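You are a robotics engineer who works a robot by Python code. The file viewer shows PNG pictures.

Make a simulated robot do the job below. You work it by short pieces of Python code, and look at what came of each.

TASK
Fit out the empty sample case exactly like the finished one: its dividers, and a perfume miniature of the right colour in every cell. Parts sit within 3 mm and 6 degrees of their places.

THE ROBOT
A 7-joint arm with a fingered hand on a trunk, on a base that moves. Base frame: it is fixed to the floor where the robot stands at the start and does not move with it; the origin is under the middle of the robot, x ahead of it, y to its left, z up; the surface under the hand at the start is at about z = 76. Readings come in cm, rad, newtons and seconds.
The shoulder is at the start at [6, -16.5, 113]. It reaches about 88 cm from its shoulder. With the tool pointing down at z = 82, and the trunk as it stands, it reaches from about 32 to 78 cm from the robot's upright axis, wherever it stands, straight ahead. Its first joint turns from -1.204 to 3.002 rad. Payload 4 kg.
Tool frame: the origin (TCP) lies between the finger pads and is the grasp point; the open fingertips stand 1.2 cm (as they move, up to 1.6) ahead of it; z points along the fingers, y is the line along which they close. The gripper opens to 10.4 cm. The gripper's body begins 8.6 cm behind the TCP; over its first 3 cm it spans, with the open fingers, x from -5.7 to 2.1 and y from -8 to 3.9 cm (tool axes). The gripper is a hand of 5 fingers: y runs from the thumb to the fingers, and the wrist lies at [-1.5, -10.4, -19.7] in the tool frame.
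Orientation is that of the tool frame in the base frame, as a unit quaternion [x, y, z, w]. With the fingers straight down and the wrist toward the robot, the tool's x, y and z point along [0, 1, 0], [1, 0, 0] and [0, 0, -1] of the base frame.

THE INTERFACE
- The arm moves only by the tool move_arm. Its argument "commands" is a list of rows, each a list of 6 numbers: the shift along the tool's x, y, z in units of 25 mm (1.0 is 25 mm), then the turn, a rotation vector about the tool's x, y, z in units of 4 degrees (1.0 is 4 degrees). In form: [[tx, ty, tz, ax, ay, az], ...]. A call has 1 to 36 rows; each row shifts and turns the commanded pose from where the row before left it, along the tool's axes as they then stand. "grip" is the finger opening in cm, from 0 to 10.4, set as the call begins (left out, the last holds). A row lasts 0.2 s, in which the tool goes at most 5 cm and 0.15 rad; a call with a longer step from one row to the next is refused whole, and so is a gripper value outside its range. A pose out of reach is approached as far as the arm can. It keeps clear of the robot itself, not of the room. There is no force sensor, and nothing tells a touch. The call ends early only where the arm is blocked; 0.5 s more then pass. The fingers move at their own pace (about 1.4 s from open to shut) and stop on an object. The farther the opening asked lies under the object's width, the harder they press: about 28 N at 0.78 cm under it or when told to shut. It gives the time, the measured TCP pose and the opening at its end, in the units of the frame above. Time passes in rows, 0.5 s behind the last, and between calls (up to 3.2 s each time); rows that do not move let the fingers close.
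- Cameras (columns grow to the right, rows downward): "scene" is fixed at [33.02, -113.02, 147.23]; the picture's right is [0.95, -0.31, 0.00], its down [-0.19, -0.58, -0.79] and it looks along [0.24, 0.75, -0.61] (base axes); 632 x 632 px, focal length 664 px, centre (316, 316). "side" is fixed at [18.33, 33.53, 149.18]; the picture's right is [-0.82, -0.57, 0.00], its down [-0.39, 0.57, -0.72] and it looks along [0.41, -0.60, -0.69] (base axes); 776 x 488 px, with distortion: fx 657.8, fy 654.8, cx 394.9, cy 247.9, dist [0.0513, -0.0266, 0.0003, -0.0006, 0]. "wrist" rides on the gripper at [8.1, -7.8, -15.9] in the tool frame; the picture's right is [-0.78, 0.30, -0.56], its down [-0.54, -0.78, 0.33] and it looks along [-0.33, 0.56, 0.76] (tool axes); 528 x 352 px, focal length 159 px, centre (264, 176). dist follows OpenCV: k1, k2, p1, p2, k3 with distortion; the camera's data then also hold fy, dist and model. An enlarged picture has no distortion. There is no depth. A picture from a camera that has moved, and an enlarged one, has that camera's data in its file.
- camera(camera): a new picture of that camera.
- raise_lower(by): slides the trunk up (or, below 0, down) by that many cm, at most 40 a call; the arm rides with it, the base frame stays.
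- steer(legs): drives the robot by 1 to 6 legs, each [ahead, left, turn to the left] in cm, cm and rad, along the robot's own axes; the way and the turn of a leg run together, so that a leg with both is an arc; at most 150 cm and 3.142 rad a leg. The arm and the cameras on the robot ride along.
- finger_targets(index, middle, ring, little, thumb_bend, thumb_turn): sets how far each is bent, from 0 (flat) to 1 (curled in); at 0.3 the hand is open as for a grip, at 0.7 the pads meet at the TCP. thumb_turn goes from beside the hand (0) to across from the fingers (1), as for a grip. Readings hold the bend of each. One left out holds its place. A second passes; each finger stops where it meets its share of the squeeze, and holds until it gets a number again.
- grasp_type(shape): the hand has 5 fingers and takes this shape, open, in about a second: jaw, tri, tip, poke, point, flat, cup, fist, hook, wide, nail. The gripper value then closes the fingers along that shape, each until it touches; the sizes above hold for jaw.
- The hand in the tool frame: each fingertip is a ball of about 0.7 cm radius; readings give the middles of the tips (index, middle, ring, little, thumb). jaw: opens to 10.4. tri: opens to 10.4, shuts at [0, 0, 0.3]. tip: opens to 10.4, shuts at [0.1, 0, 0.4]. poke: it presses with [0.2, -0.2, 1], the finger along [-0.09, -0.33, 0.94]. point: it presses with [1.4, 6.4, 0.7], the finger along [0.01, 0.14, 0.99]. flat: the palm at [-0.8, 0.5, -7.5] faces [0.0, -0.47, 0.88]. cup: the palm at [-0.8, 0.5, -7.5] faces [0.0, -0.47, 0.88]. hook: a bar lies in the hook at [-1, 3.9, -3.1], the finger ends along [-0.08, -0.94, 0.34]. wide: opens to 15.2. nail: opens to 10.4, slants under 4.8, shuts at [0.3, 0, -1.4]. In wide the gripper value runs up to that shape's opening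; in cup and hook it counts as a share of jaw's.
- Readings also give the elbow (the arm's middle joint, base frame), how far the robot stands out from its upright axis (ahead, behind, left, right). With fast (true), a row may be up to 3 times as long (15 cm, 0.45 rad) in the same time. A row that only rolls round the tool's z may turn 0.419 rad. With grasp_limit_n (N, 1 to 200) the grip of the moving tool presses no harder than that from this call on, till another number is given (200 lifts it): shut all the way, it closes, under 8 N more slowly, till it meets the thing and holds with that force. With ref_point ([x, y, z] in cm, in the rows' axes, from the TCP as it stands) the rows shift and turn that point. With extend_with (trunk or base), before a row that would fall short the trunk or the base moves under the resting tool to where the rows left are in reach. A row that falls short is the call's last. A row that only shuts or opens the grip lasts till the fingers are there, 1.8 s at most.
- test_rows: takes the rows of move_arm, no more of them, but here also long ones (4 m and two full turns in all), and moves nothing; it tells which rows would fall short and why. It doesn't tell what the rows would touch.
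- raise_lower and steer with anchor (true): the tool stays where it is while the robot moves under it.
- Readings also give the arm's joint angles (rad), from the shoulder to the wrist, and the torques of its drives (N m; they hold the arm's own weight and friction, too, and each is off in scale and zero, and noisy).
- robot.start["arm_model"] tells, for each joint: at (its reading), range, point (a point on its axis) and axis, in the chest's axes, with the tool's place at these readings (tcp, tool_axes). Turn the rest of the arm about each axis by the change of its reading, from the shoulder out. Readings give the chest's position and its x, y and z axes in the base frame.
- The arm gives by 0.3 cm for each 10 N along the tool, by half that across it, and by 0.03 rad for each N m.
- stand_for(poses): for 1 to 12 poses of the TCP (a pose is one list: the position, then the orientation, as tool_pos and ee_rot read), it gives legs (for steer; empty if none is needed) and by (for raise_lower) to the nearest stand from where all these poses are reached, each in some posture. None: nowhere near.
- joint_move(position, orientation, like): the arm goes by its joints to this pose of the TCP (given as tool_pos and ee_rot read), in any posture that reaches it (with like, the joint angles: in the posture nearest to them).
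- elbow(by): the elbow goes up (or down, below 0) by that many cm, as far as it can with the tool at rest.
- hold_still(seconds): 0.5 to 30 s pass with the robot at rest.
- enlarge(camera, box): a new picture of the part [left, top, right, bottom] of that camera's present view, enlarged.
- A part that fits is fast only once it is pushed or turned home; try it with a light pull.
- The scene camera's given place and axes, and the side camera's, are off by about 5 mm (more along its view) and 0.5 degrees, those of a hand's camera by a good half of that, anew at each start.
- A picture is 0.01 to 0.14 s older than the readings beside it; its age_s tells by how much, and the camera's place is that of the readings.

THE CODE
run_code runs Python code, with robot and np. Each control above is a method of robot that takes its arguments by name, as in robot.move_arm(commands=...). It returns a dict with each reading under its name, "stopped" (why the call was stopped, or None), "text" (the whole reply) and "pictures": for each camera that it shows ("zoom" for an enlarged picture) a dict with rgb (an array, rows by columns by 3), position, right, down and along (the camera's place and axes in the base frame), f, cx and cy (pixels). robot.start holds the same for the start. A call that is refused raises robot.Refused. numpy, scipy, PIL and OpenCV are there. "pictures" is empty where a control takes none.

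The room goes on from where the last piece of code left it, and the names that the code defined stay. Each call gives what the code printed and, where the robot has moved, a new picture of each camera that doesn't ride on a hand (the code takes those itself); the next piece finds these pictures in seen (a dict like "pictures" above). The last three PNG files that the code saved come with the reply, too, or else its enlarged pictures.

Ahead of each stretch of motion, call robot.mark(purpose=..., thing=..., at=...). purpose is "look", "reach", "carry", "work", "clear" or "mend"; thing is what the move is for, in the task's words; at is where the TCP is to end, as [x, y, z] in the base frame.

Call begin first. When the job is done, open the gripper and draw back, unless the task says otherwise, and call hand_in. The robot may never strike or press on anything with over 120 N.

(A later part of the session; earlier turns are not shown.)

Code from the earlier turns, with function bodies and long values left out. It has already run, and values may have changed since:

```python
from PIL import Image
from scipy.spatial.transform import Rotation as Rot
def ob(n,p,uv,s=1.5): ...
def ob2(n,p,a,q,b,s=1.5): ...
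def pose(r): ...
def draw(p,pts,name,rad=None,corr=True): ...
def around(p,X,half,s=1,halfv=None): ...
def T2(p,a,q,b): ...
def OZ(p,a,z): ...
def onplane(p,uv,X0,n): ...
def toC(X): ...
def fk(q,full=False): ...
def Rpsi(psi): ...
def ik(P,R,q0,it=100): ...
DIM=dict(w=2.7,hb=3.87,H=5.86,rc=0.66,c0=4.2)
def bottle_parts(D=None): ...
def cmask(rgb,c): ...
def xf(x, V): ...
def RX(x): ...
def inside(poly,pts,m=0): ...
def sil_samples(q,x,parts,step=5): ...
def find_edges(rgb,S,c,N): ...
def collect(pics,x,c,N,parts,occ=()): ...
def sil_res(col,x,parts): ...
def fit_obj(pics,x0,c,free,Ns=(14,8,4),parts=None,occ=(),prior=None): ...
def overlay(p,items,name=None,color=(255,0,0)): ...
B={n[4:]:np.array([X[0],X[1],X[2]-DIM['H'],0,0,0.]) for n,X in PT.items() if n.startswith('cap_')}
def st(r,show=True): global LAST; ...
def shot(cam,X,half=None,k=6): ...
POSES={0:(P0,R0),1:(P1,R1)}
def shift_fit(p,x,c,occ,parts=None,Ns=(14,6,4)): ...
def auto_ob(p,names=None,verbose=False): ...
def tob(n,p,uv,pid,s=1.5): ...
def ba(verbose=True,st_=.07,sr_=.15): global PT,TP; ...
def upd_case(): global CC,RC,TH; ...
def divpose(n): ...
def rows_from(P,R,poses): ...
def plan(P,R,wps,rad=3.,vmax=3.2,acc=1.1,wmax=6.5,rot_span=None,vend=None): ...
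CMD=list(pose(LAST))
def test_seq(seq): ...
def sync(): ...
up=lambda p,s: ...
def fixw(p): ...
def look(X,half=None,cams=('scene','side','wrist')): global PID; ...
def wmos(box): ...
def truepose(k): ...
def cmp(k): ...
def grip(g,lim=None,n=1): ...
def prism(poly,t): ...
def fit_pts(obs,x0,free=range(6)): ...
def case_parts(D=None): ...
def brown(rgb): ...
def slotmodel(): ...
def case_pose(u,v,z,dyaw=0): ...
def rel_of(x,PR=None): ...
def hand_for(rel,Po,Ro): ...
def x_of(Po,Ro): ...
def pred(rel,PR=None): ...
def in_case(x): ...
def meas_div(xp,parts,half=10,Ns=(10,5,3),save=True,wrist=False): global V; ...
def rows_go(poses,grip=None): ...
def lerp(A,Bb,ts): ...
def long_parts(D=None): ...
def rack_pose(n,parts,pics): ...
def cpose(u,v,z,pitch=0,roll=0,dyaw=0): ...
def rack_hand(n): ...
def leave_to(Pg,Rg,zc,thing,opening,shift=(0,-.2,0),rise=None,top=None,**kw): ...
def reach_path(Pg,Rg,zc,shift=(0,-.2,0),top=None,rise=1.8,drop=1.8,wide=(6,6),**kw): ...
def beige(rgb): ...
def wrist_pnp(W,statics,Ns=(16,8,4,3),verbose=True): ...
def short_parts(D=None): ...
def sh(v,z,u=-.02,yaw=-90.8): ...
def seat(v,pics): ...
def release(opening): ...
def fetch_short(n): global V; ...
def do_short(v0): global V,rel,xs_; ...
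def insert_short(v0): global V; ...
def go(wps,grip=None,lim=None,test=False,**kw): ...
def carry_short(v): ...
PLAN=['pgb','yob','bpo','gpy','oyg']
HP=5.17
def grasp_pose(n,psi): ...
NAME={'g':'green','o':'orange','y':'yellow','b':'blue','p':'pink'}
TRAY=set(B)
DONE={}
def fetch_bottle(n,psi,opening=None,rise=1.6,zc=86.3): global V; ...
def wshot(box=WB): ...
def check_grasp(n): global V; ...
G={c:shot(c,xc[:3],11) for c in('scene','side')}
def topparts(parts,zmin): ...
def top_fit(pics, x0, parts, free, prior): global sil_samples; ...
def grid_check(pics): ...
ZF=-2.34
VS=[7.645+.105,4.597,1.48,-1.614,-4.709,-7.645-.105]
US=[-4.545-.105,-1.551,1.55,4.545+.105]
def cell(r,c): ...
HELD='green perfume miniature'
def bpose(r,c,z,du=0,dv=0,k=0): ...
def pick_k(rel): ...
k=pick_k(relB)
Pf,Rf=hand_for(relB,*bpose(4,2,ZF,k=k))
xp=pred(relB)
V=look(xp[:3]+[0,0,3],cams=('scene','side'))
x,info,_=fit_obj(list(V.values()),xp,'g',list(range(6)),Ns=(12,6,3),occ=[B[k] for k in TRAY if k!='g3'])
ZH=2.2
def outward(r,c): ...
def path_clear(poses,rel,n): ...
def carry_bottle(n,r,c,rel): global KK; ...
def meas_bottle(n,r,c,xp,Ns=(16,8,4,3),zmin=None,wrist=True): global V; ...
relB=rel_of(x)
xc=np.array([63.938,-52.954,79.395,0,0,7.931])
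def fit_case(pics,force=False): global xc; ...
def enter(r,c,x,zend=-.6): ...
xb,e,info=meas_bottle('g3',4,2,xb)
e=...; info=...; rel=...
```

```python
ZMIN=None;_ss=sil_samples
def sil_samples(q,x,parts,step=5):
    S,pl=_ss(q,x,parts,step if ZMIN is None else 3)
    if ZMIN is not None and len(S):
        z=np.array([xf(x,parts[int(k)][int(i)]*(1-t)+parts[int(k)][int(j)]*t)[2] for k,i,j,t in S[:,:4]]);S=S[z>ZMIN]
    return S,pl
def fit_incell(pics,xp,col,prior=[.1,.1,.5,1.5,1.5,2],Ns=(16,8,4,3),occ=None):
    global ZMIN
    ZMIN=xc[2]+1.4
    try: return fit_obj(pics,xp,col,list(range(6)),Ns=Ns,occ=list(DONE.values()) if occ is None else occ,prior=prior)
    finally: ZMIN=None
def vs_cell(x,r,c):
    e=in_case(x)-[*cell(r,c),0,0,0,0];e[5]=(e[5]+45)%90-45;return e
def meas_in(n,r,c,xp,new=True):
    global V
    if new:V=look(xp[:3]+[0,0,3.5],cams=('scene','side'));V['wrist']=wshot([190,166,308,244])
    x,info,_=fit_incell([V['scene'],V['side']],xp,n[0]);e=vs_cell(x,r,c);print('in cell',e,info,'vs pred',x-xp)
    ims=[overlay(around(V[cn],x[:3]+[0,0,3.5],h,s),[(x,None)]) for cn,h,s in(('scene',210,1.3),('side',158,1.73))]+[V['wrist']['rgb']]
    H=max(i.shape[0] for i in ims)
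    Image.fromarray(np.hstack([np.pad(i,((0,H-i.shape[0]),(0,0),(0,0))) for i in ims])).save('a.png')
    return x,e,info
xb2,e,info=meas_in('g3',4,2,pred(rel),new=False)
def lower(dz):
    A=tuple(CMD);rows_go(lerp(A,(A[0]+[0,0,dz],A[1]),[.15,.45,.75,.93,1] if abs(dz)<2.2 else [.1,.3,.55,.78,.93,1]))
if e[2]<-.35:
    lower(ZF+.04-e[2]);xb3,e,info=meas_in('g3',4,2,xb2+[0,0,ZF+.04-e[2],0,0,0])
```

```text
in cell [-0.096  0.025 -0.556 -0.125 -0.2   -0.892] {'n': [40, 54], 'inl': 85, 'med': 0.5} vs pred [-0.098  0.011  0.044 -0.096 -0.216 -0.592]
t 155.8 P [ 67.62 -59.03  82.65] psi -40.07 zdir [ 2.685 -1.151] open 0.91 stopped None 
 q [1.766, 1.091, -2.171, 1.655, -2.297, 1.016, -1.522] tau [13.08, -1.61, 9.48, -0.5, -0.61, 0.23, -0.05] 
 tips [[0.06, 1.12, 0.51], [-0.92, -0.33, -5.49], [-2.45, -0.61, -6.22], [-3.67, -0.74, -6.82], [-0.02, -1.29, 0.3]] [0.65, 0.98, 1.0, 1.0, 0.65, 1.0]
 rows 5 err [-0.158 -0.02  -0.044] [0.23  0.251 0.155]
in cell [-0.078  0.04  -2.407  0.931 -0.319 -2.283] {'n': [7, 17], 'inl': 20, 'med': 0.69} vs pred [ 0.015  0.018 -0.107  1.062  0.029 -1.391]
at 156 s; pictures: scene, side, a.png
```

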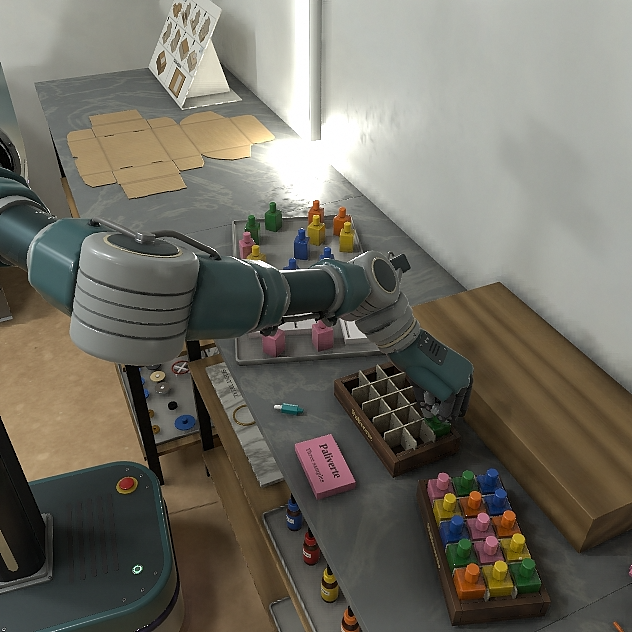

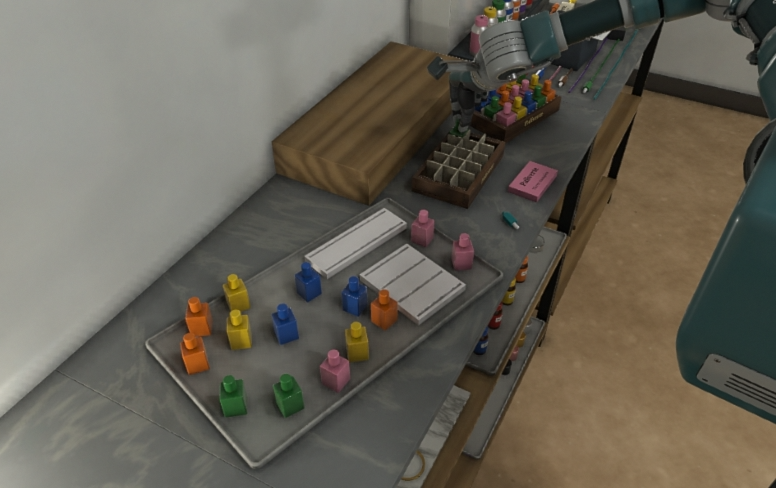

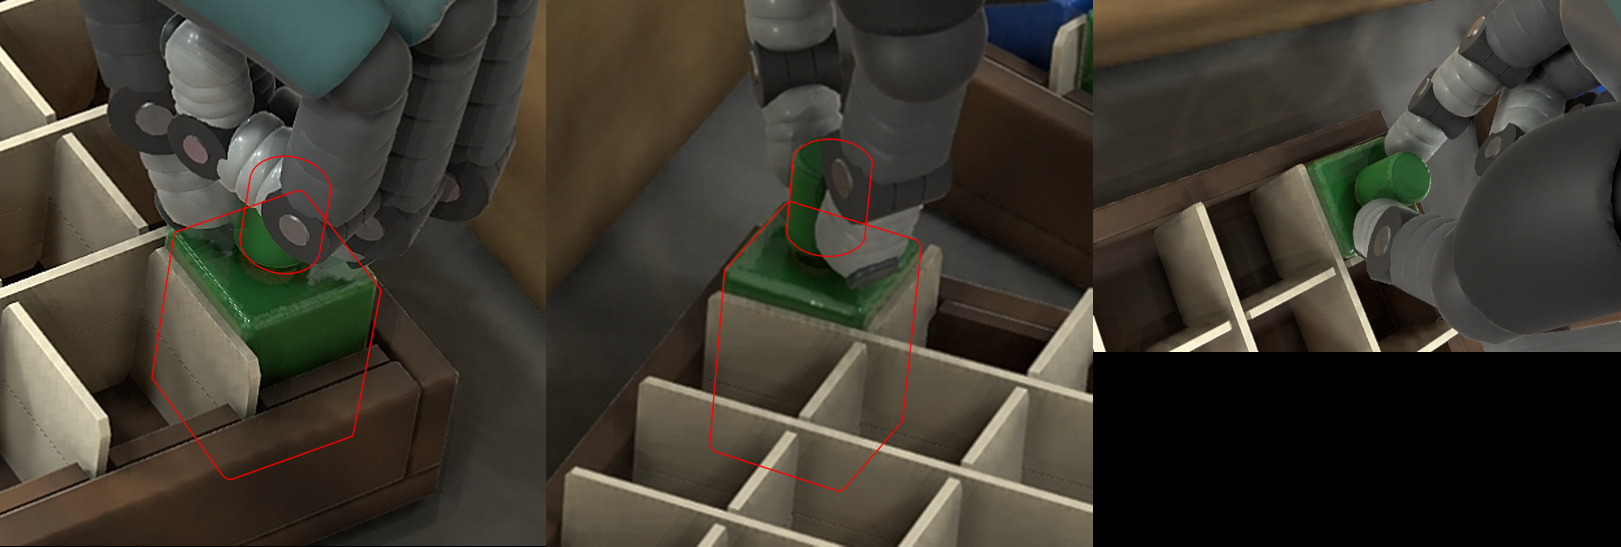

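```python
def placed(n,r,c):
    TRAY.discard(n);DONE[(r,c)]=x_of(*bpose(r,c,ZF))
def check_done(pics,cells=None):
    for (r,c) in cells or list(DONE):
        x,info,_=fit_incell(pics,x_of(*bpose(r,c,ZF)),PLAN[r][c],prior=[.1,.1,.3,.3,.3,1.5],Ns=(8,4,3),occ=[v for k,v in DONE.items() if k!=(r,c)])
        print('placed',(r,c),PLAN[r][c],vs_cell(x,r,c),info)
def psi_for(n,lo=-20):
    return (B[n][5]-45-lo)%90+lo
def next_bottle(n,psi=None,last=None):
    global HELD,G
    release(2.3)
    d,info=fetch_bottle(n,psi_for(n) if psi is None else psi,rise=1.9)
    HELD=NAME[n[0]]+' perfume miniature'
    G={c:shot(c,xc[:3]+[0,0,2],10.5) for c in('scene','side')};fit_case(list(G.values()),True)
    if last:check_done(list(G.values()),[last])
    ims=[G['scene']['rgb'],overlay(V['side'],[(B[n],None)]),V['wrist']['rgb']]
    H=max(i.shape[0] for i in ims)
    a=np.hstack([np.pad(ims[0],((0,max(0,839-ims[0].shape[0])),(0,0),(0,0)))[:839],np.vstack([ims[1],np.pad(ims[2],((0,0),(0,248),(0,0)))])])
    Image.fromarray(a).save('a.png')
    import os;os.remove('b.png')
    return d,info
placed('g3',4,2)
d,info=next_bottle('y2',last=(4,2))
```

```text
t 157.9 P [ 67.65 -59.    82.64] psi -40.07 zdir [ 2.685 -1.151] open 2.1 stopped None 
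 q [1.766, 1.089, -2.171, 1.653, -2.295, 1.016, -1.524] tau [13.66, -1.56, 9.65, -0.38, -0.68, 0.13, -0.04] 
 tips [[0.0, 1.92, 0.43], [-0.79, -0.36, -4.82], [-2.4, -0.72, -5.62], [-3.58, -0.8, -6.26], [0.0, -1.81, 0.33]] [0.6, 0.93, 0.95, 0.96, 0.62, 1.0]
t 163.0 P [73.45 -6.59 82.26] psi 18.48 zdir [1.868 0.632] open 2.11 stopped None 
 q [1.59, 0.093, -1.979, 1.236, -2.086, 0.798, -1.967] tau [19.28, 1.24, 8.8, -0.57, -0.61, -0.18, 0.01] 
 tips [[0.0, 1.92, 0.43], [-0.83, -0.4, -4.72], [-2.52, -0.74, -5.57], [-3.58, -0.8, -6.26], [0.0, -1.81, 0.33]] [0.6, 0.93, 0.95, 0.96, 0.62, 1.0]
 rows 23 err [-0.162  0.039  0.135] [-0.002  0.028  0.149]
cap in tool [ 0.174 -0.109  0.506] want [0.18, -0.1, 0.37] {'n': [102], 'inl': 72, 'med': 0.62}
case moved [-0.002  0.007 -0.019] {'n': [358, 256], 'inl': 609, 'med': 0.23} updated
placed (4, 2) g [-0.063  0.173 -2.289  0.557 -0.14  -0.93 ] {'n': [55, 57], 'inl': 108, 'med': 0.28}
at 164 s; pictures: scene, side, a.png
```

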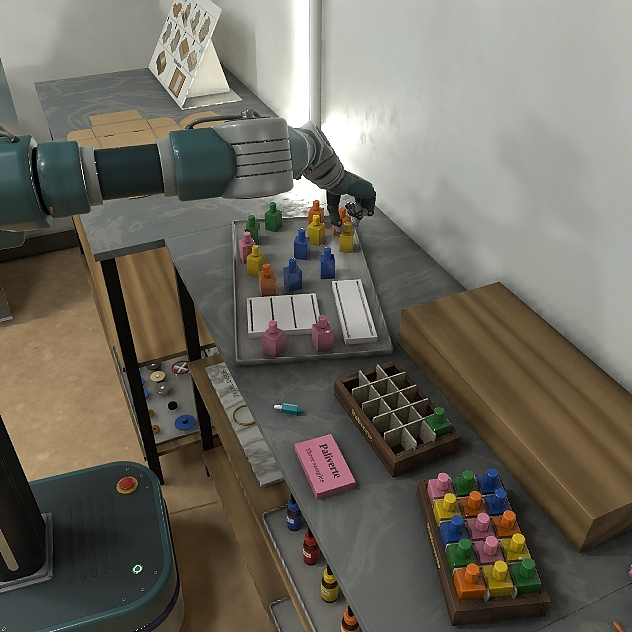

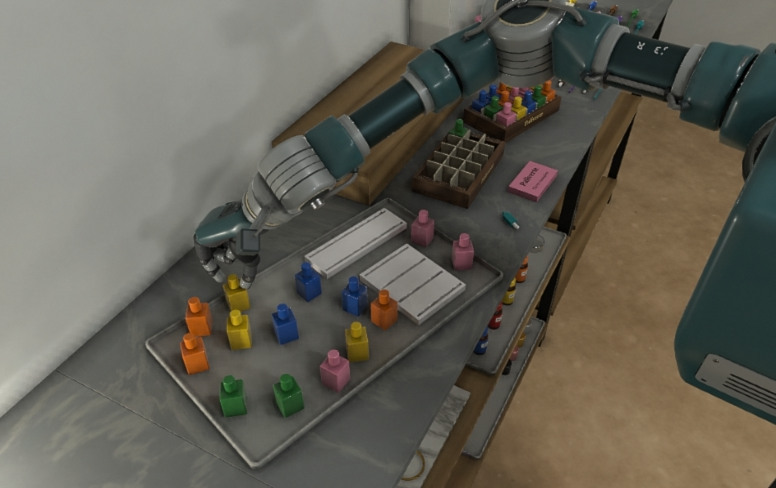

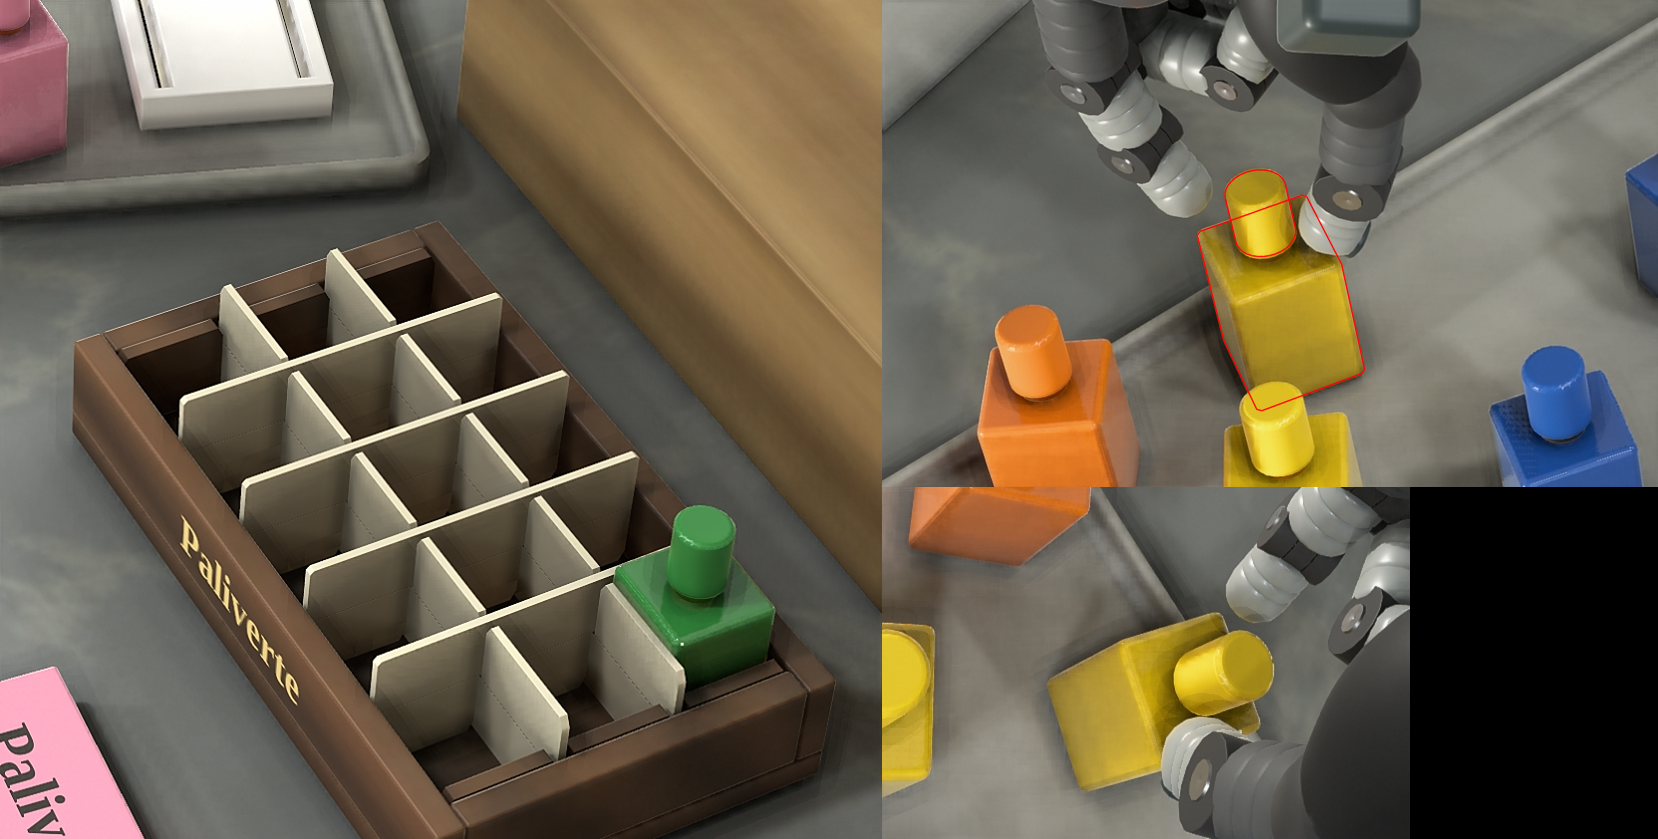

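```python
SK=[0,-.9,-.55,-.55,-.52,0]
def upd_grid(pics):
    out=[]
    for i in(1,2):
        x,info,_=top_fit(pics,x_of(*cpose(US[i],-.03,ZF)),long_parts(),[0,1,5],[.05,.1,.1,1,1,.1]);e=in_case(x)
        if info['inl']>30 and abs(abs(e[0])-1.55)<.1:US[i]=e[0]
        out.append('L%.2f/%.2f(%d)'%(e[0],e[1],info['inl']))
    for i in(1,2,3,4):
        x,info,_=top_fit(pics,x_of(*cpose(0,VS[i],ZF,0,0,-90+SK[i])),short_parts(),[0,1,5],[.05,.1,.1,1,1,1]);e=in_case(x)
        if info['inl']>25 and abs(e[1]-(2.5-i)*3.1)<.2 and abs(e[5]+90)<2.5:VS[i]=e[1];SK[i]=e[5]+90
        out.append('S%.2f/%.1f(%d)'%(e[1],e[5]+90,info['inl']))
    print('grid',out)
def cell(r,c):
    u=(US[c]+US[c+1])/2
    return u,(VS[r]+VS[r+1])/2+u*np.radians(SK[r]+SK[r+1])/2
upd_grid(list(G.values()))
def nominal_rel(n):
    x=B[n].copy();P,R=rel_of(x)
    # the bottle usually leans about 1.5 degrees more once it hangs
    Rl=Rot.from_rotvec(np.radians([1.5,0,0])).as_matrix();piv=P+R@[0,0,HP]
    R2=Rl@R;return piv-R2@[0,0,HP]+[0,0,.03],R2
def take(n,r,c):
    assert PLAN[r][c]==n[0] and (r,c) not in DONE
    grip(1.0,6,n=2)
    assert .7<LAST['opening']<1.45
    return carry_bottle(n,r,c,nominal_rel(n))
print(rel_of(B['y2']),nominal_rel('y2'),rel)
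xb,e,info=take('y2',4,1)
```

```text
grid ['L-1.56/-0.02(193)', 'L1.52/-0.00(201)', 'S4.64/-0.7(130)', 'S1.52/-0.5(130)', 'S-1.57/-0.5(121)', 'S-4.62/0.2(101)']
(array([ 0.27 , -0.32 ,  5.527]), array([[-0.707,  0.707, -0.   ],
       [ 0.707,  0.707,  0.035],
       [ 0.025,  0.025, -0.999]])) (array([ 0.27 , -0.456,  5.55 ]), array([[-0.707,  0.707, -0.   ],
       [ 0.706,  0.706,  0.061],
       [ 0.043,  0.043, -0.998]])) (array([ 0.206, -0.431,  5.631]), array([[-0.672,  0.741,  0.015],
       [ 0.74 ,  0.67 ,  0.055],
       [ 0.031,  0.048, -0.998]]))
t 164.6 P [73.59 -6.67 82.17] psi 18.48 zdir [1.868 0.632] open 0.9 stopped None 
 q [1.59, 0.093, -1.979, 1.236, -2.087, 0.798, -1.967] tau [19.14, 0.41, 9.01, -0.91, -0.55, -0.21, -0.03] 
 tips [[0.15, 1.08, 0.42], [-0.76, -0.35, -4.79], [-2.53, -0.78, -5.76], [-3.59, -0.88, -6.28], [-0.01, -1.42, 0.35]] [0.66, 0.94, 0.96, 0.97, 0.66, 1.0]
clearance 0.4890331094812055 88.5 5
t 170.6 P [ 64.64 -59.47  87.12] psi -37.11 zdir [ 2.504 -2.464] open 0.71 stopped None 
 q [1.833, 1.223, -2.103, 1.805, -2.299, 1.117, -1.649] tau [12.69, -2.32, 10.25, -0.02, -0.71, 0.06, -0.03] 
 tips [[0.05, 1.07, 0.56], [-0.92, -0.35, -4.94], [-2.53, -0.78, -5.76], [-3.59, -0.88, -6.28], [-0.05, -1.44, 0.43]] [0.65, 0.94, 0.96, 0.97, 0.66, 1.0]
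 rows 27 err [-0.074  0.011 -0.043] [-0.352  0.285  0.247]
case moved [ 0.007 -0.003 -0.048] {'n': [128, 73], 'inl': 199, 'med': 0.22} 
bottle vs cell [-0.068 -0.138  2.014 -1.361 -0.222  0.01 ] {'n': [103, 92], 'inl': 179, 'med': 0.35} vs pred [-0.065 -0.027 -0.186 -1.317 -0.407  0.31 ]
at 171 s; pictures: scene, side, a.png
```

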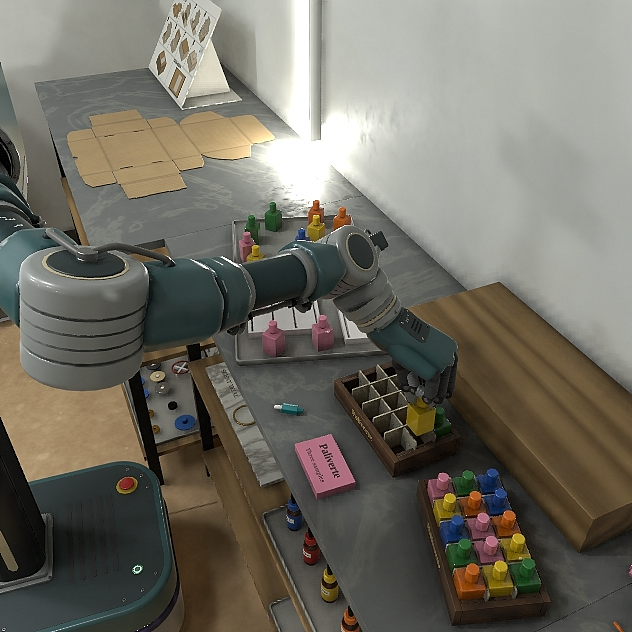

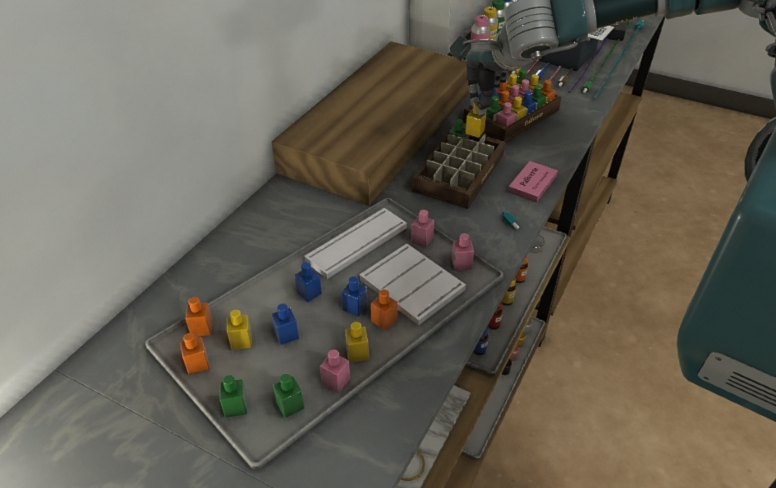

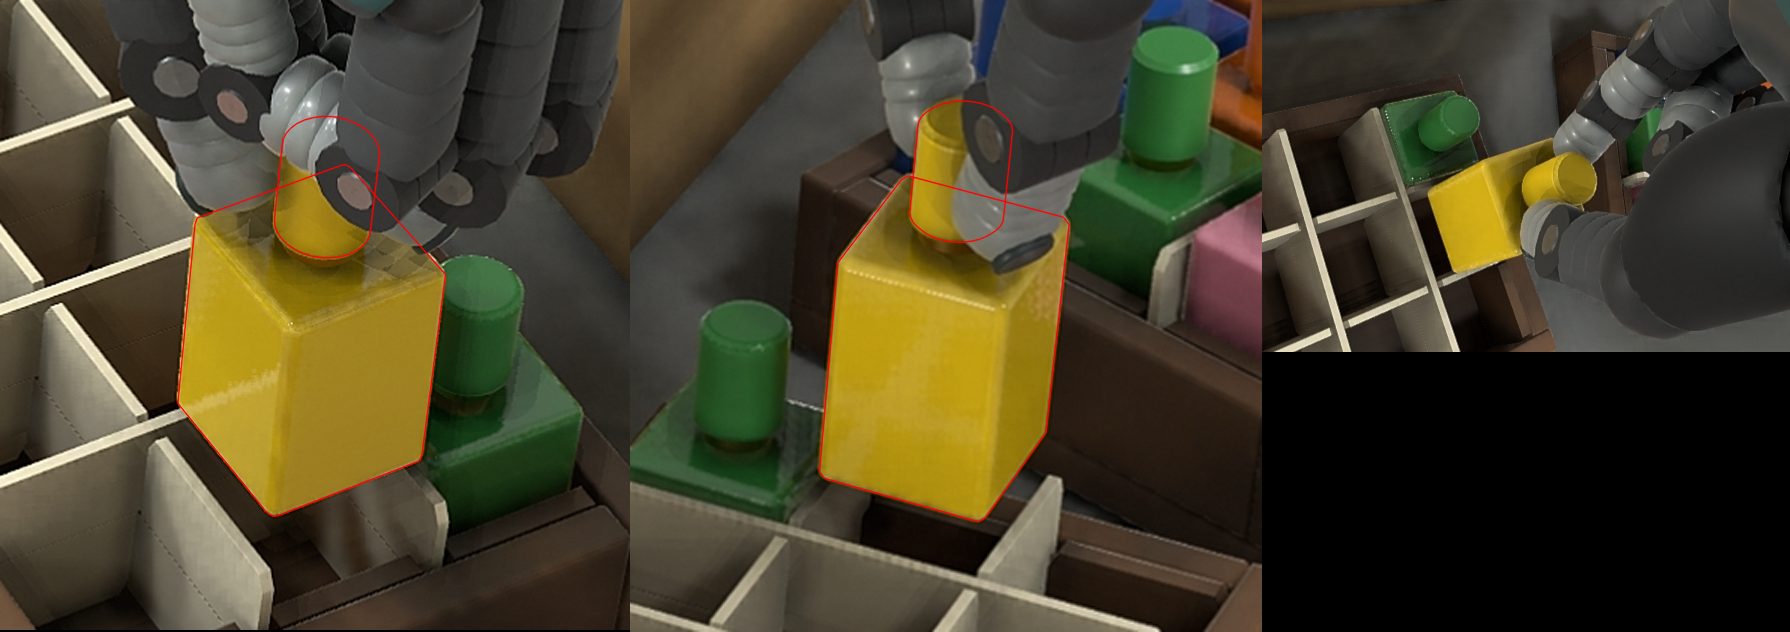

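```python
def put(n,r,c,xb,zend=None):
    ou,ov=outward(r,c)
    rel=enter(r,c,xb) if zend is None else enter(r,c,xb,zend)
    xp=pred(rel);x,e,info=meas_in(n,r,c,xp)
    good=abs(x[2]-xp[2])<.25 and np.abs(e[:2]).max()<.22 and np.abs(e[3:5]).max()<3 and info['inl']>25
    if not good: print('NOT lowered');return False
    dz=ZF+.06-e[2];lower(dz);x3,e,info=meas_in(n,r,c,x+[0,0,dz,0,0,0]);placed(n,r,c);return True
ok=put('y2',4,1,xb)
```

```text
t 173.7 P [ 64.83 -59.35  84.49] psi -37.81 zdir [ 2.299 -0.787] open 0.71 stopped None 
 q [1.775, 1.21, -2.108, 1.77, -2.311, 1.059, -1.609] tau [12.3, -2.09, 10.29, -0.18, -0.77, 0.01, 0.0] 
 tips [[0.05, 1.07, 0.56], [-0.92, -0.35, -4.94], [-2.53, -0.78, -5.76], [-3.59, -0.88, -6.28], [-0.05, -1.44, 0.43]] [0.65, 0.94, 0.96, 0.97, 0.66, 1.0]
 rows 12 err [ 0.029  0.117 -0.051] [ 0.037  0.068 -0.07 ]
in cell [ 0.059 -0.02  -0.509 -0.671 -0.294 -0.565] {'n': [48, 68], 'inl': 107, 'med': 0.37} vs pred [ 0.062 -0.012  0.091 -0.625 -0.384 -0.265]
t 175.5 P [ 64.71 -59.41  82.76] psi -37.81 zdir [ 2.402 -0.736] open 0.71 stopped None 
 q [1.733, 1.196, -2.114, 1.754, -2.344, 1.03, -1.571] tau [12.03, -1.9, 10.07, -0.27, -0.6, 0.01, -0.06] 
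 tips [[0.05, 1.07, 0.56], [-0.92, -0.35, -4.94], [-2.53, -0.78, -5.76], [-3.59, -0.88, -6.28], [-0.05, -1.44, 0.43]] [0.65, 0.94, 0.96, 0.97, 0.66, 1.0]
 rows 5 err [-0.091  0.057 -0.01 ] [ 0.088 -0.035 -0.068]
in cell [-0.019 -0.078 -2.319 -1.04   0.596 -0.088] {'n': [18, 34], 'inl': 42, 'med': 0.36} vs pred [-0.069 -0.068 -0.039 -0.487  0.831  0.477]
at 176 s; pictures: scene, side, a.png
```

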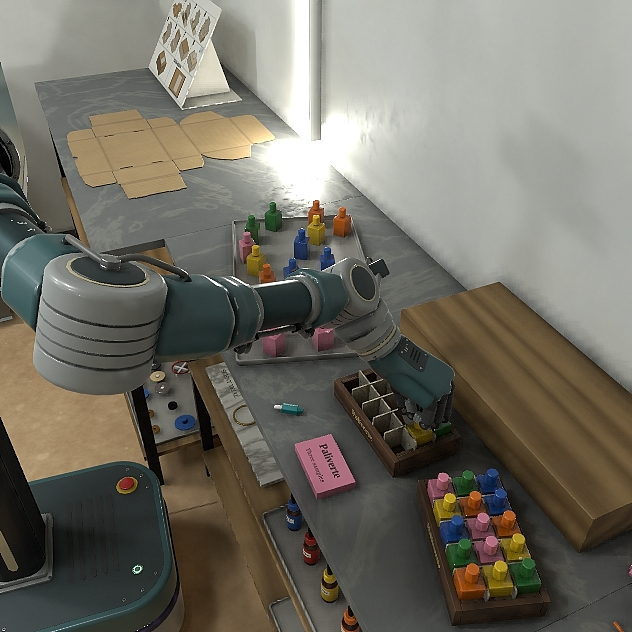

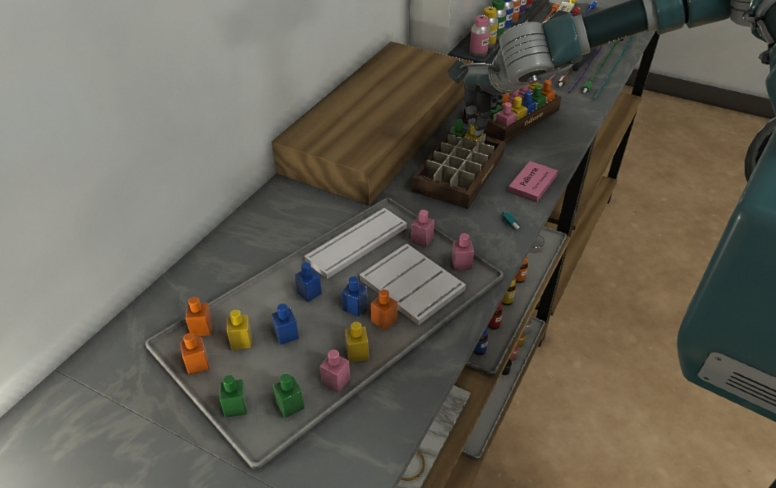

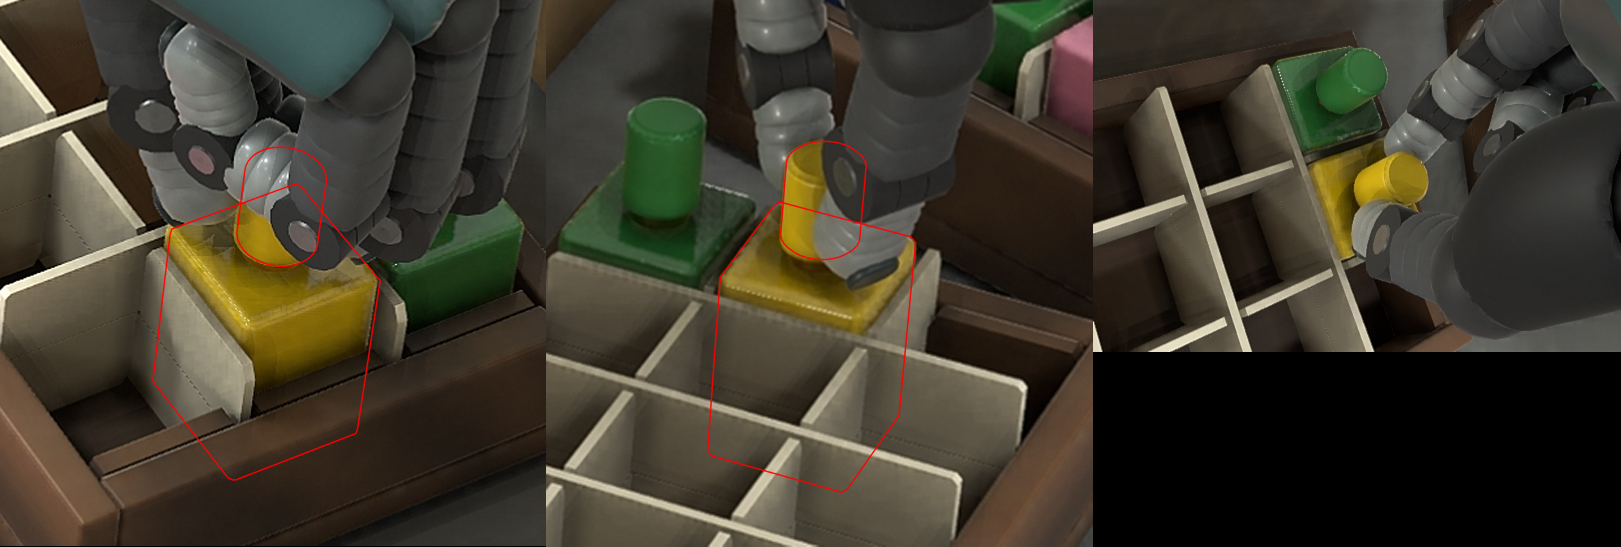

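```python
d,info=next_bottle('o3',-45,last=(4,1));upd_grid(list(G.values()))
```

```text
t 177.5 P [ 64.71 -59.4   82.76] psi -37.81 zdir [ 2.402 -0.736] open 2.17 stopped None 
 q [1.733, 1.196, -2.114, 1.754, -2.344, 1.031, -1.571] tau [12.26, -1.09, 9.95, -0.01, -0.65, 0.09, -0.03] 
 tips [[-0.01, 1.85, 0.37], [-0.96, -0.36, -4.67], [-2.43, -0.68, -5.56], [-3.64, -0.73, -6.23], [0.06, -1.9, 0.28]] [0.6, 0.93, 0.95, 0.96, 0.61, 1.0]
t 181.9 P [ 54.3  -16.36  82.2 ] psi -45.08 zdir [ 1.186 -1.369] open 2.21 stopped None 
 q [1.653, 0.12, -2.012, 1.868, -1.993, 1.709, -0.552] tau [15.81, 0.6, 8.21, 0.1, -0.5, 0.72, -0.01] 
 tips [[-0.01, 1.85, 0.37], [-0.96, -0.36, -4.67], [-2.43, -0.68, -5.56], [-3.64, -0.73, -6.23], [0.06, -1.9, 0.28]] [0.6, 0.93, 0.95, 0.96, 0.6, 1.0]
 rows 21 err [-0.009  0.095  0.075] [ 0.046  0.226 -0.08 ]
cap in tool [0.34  0.091 0.472] want [0.18, -0.1, 0.37] {'n': [104], 'inl': 81, 'med': 0.66}
case moved [ 0.001  0.003 -0.008] {'n': [359, 119], 'inl': 477, 'med': 0.21} updated
placed (4, 1) y [ 0.051 -0.043 -2.292 -0.564  0.091 -0.507] {'n': [70], 'inl': 68, 'med': 0.18}
grid ['L-1.56/-0.03(131)', 'L1.53/-0.02(106)', 'S4.64/-0.6(81)', 'S1.53/-0.5(79)', 'S-1.56/-0.4(77)', 'S-4.63/0.2(50)']
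at 182 s; pictures: scene, side, a.png
```

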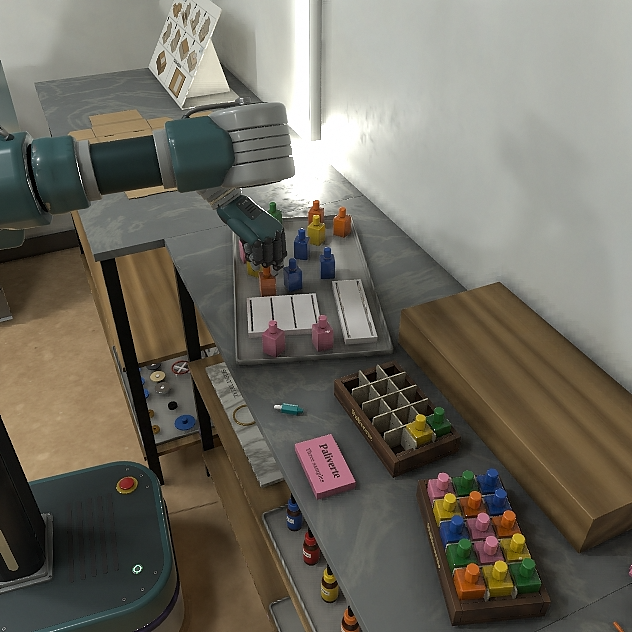

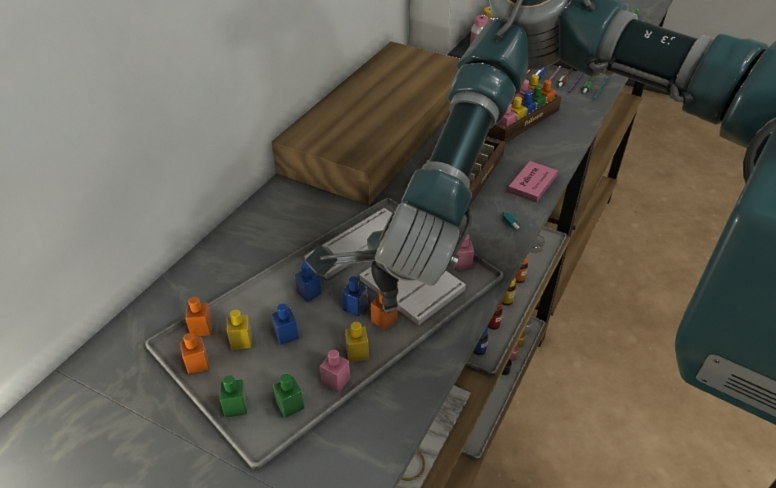

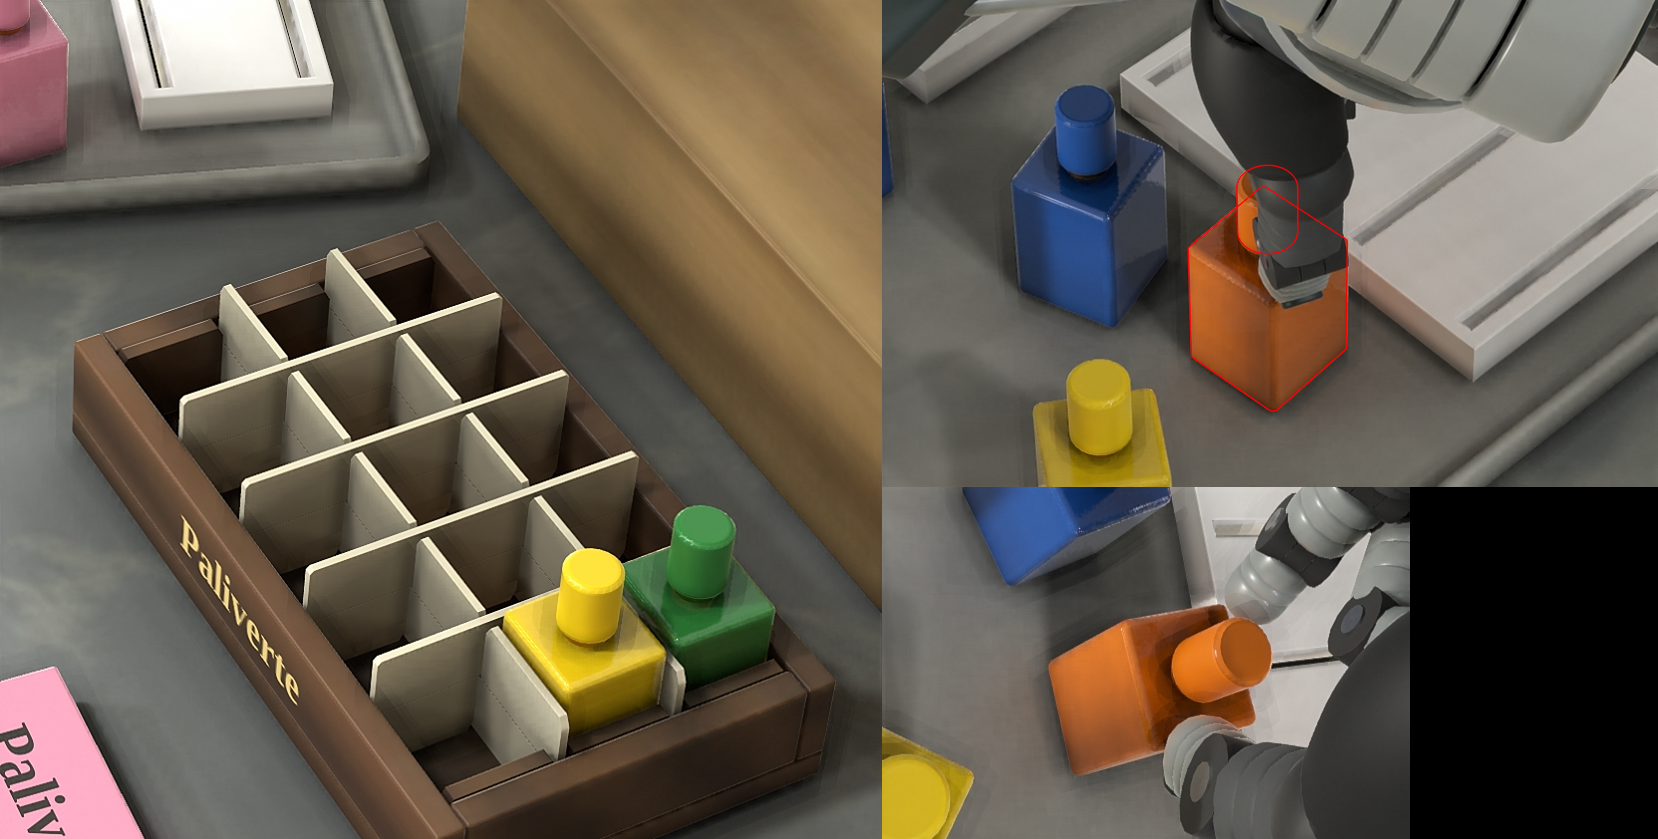

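```python
def take(n,r,c,d):
    assert PLAN[r][c]==n[0] and (r,c) not in DONE
    dz=(POSES[PID][0][2]-CMD[0][2])/2
    dd=np.array([d[0]+.5*dz-.18,d[1]-.5*dz+.10,0]);print('off',dd)
    assert np.abs(dd).max()<.45
    rel=nominal_rel(n)
    if abs(dd[0])>.11 or abs(dd[1])>.22:
        sh_=CMD[1]@dd;sh_[2]=0;rows_go([(CMD[0]+sh_,CMD[1])])
    grip(1.0,6,n=2)
    assert .6<LAST['opening']<1.45
    return carry_bottle(n,r,c,(rel[0]+[0,0,.08],rel[1]))
xb,e,info=take('o3',4,0,d)
```

```text
off [0.186 0.165 0.   ]
t 183.2 P [ 54.43 -16.3   82.06] psi -44.97 zdir [ 1.293 -1.324] open 2.21 stopped None 
 q [1.653, 0.119, -2.014, 1.859, -1.995, 1.703, -0.559] tau [15.31, 1.45, 7.99, 0.18, -0.51, 0.71, -0.06] 
 tips [[-0.01, 1.85, 0.37], [-0.96, -0.36, -4.67], [-2.43, -0.68, -5.56], [-3.64, -0.73, -6.23], [0.06, -1.9, 0.28]] [0.6, 0.93, 0.95, 0.96, 0.6, 1.0]
 rows 1 err [-0.127  0.14  -0.065] [0.089 0.122 0.028]
t 184.3 P [ 54.43 -16.31  82.05] psi -44.97 zdir [ 1.293 -1.324] open 1.11 stopped None 
 q [1.651, 0.119, -2.014, 1.859, -1.995, 1.703, -0.559] tau [15.37, 0.82, 8.06, 0.02, -0.54, 0.76, -0.03] 
 tips [[0.09, 1.3, 0.41], [-0.96, -0.36, -4.67], [-2.43, -0.68, -5.56], [-3.64, -0.73, -6.23], [0.05, -1.43, 0.37]] [0.65, 0.93, 0.95, 0.96, 0.65, 1.0]
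clearance 0.5914600088212256 88.5 5
t 189.8 P [ 61.5  -59.79  87.32] psi -31.27 zdir [ 2.759 -1.866] open 1.07 stopped None 
 q [1.93, 1.351, -2.18, 1.916, -2.311, 1.063, -1.761] tau [10.44, -4.41, 10.62, 0.12, -0.71, -0.02, -0.04] 
 tips [[0.09, 1.19, 0.36], [-0.9, -0.36, -5.6], [-2.48, -0.6, -6.28], [-3.53, -0.62, -6.92], [0.02, -1.26, 0.19]] [0.66, 0.99, 1.0, 1.0, 0.66, 1.0]
 rows 25 err [-0.062  0.139  0.077] [-0.05   0.231 -0.026]
case moved [ 0.004 -0.009 -0.016] {'n': [177, 62], 'inl': 238, 'med': 0.13} 
bottle vs cell [-0.112 -0.262  2.35  -0.826 -0.588  4.302] {'n': [93, 87], 'inl': 170, 'med': 0.43} vs pred [ 0.027 -0.139  0.15  -0.737 -0.696  4.602]
at 190 s; pictures: scene, side, a.png
```

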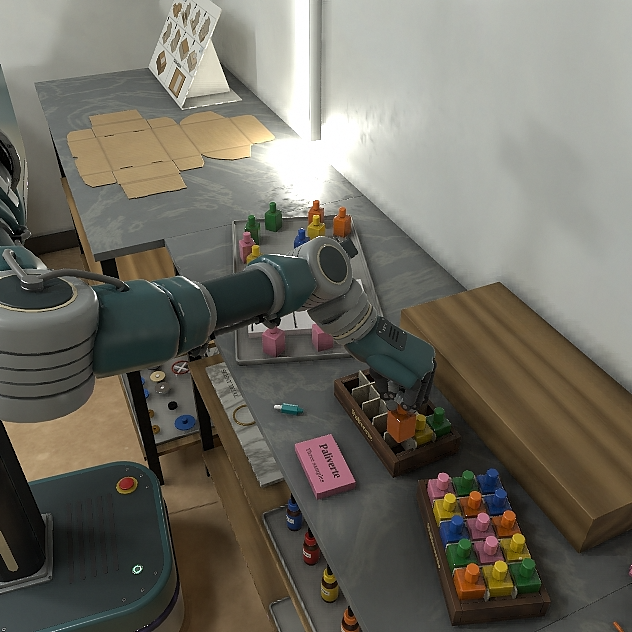

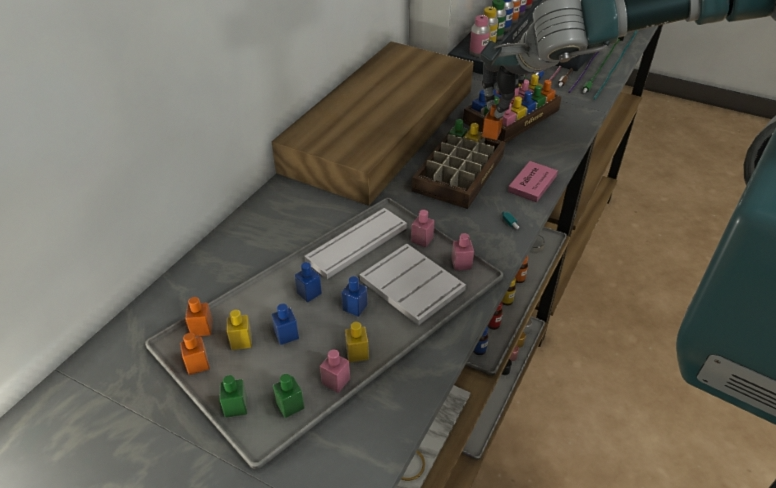

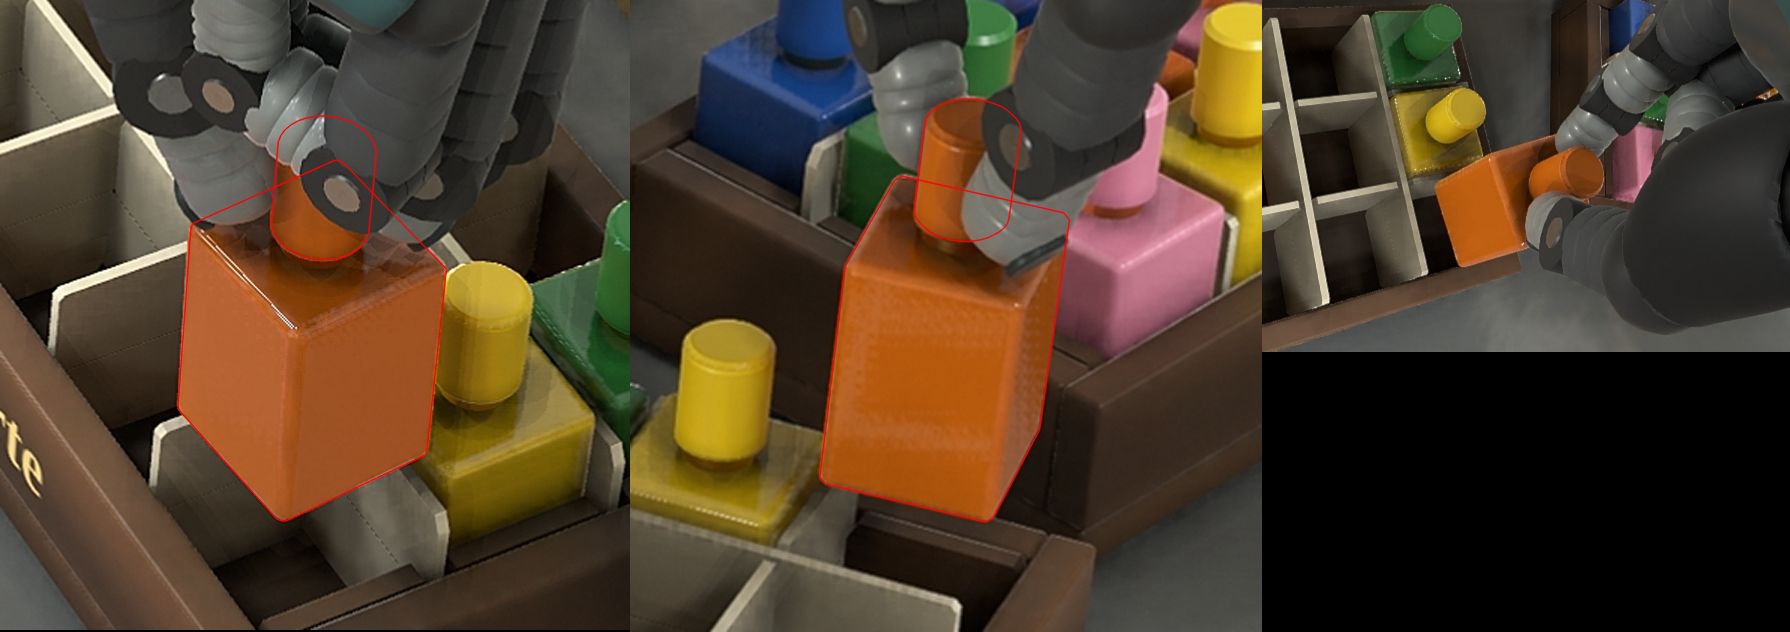

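```python
def put2(n,r,c,xb):
    x,e,info=meas_bottle(n,r,c,xb,Ns=(8,4,3),wrist=False)
    assert info['inl']>80 and min(info['n'])>20 and np.abs(e[:2]).max()<.5 and np.abs(e[3:5]).max()<6 and abs(e[5])<12
    return put(n,r,c,x)
ok=put2('o3',4,0,xb)
```

```text
case moved [ 0.004 -0.008 -0.016] {'n': [174, 60], 'inl': 234, 'med': 0.13} 
bottle vs cell [-0.076 -0.225  2.391 -0.664 -1.054  4.546] {'n': [91, 86], 'inl': 168, 'med': 0.35} vs pred [ 0.031  0.041  0.041  0.225 -0.439  0.244]
t 193.7 P [ 61.58 -59.87  84.14] psi -35.99 zdir [ 1.548 -1.525] open 1.18 stopped None 
 q [1.85, 1.29, -2.187, 1.873, -2.34, 1.072, -1.627] tau [11.26, -3.4, 10.36, 0.02, -0.72, 0.1, -0.04] 
 tips [[0.04, 1.21, 0.36], [-0.83, -0.24, -5.24], [-2.52, -0.67, -6.12], [-3.55, -0.75, -6.6], [-0.06, -1.29, 0.3]] [0.66, 0.97, 0.99, 1.0, 0.66, 1.0]
 rows 12 err [-0.114 -0.126 -0.111] [-0.073  0.194  0.096]
in cell [-0.053  0.022 -0.714  0.002  0.446  0.511] {'n': [35, 54], 'inl': 68, 'med': 0.56} vs pred [-0.056  0.015 -0.114 -0.06   0.442  0.811]
t 195.7 P [ 61.55 -59.8   82.68] psi -35.99 zdir [ 1.446 -1.577] open 0.91 stopped None 
 q [1.813, 1.278, -2.192, 1.862, -2.372, 1.047, -1.592] tau [11.31, -1.94, 10.15, 0.06, -0.7, 0.1, -0.04] 
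 tips [[0.04, 1.21, 0.36], [-0.78, -0.29, -5.35], [-2.5, -0.63, -6.24], [-3.57, -0.78, -6.72], [0.02, -1.15, 0.23]] [0.65, 0.98, 1.0, 1.0, 0.67, 1.0]
 rows 5 err [-0.144 -0.056 -0.004] [-0.125  0.296  0.094]
in cell [-0.011 -0.061 -2.333  0.157 -0.334  0.107] {'n': [8, 21], 'inl': 25, 'med': 0.29} vs pred [ 0.053 -0.077 -0.053  0.261 -0.751 -0.404]
at 196 s; pictures: scene, side, a.png
```

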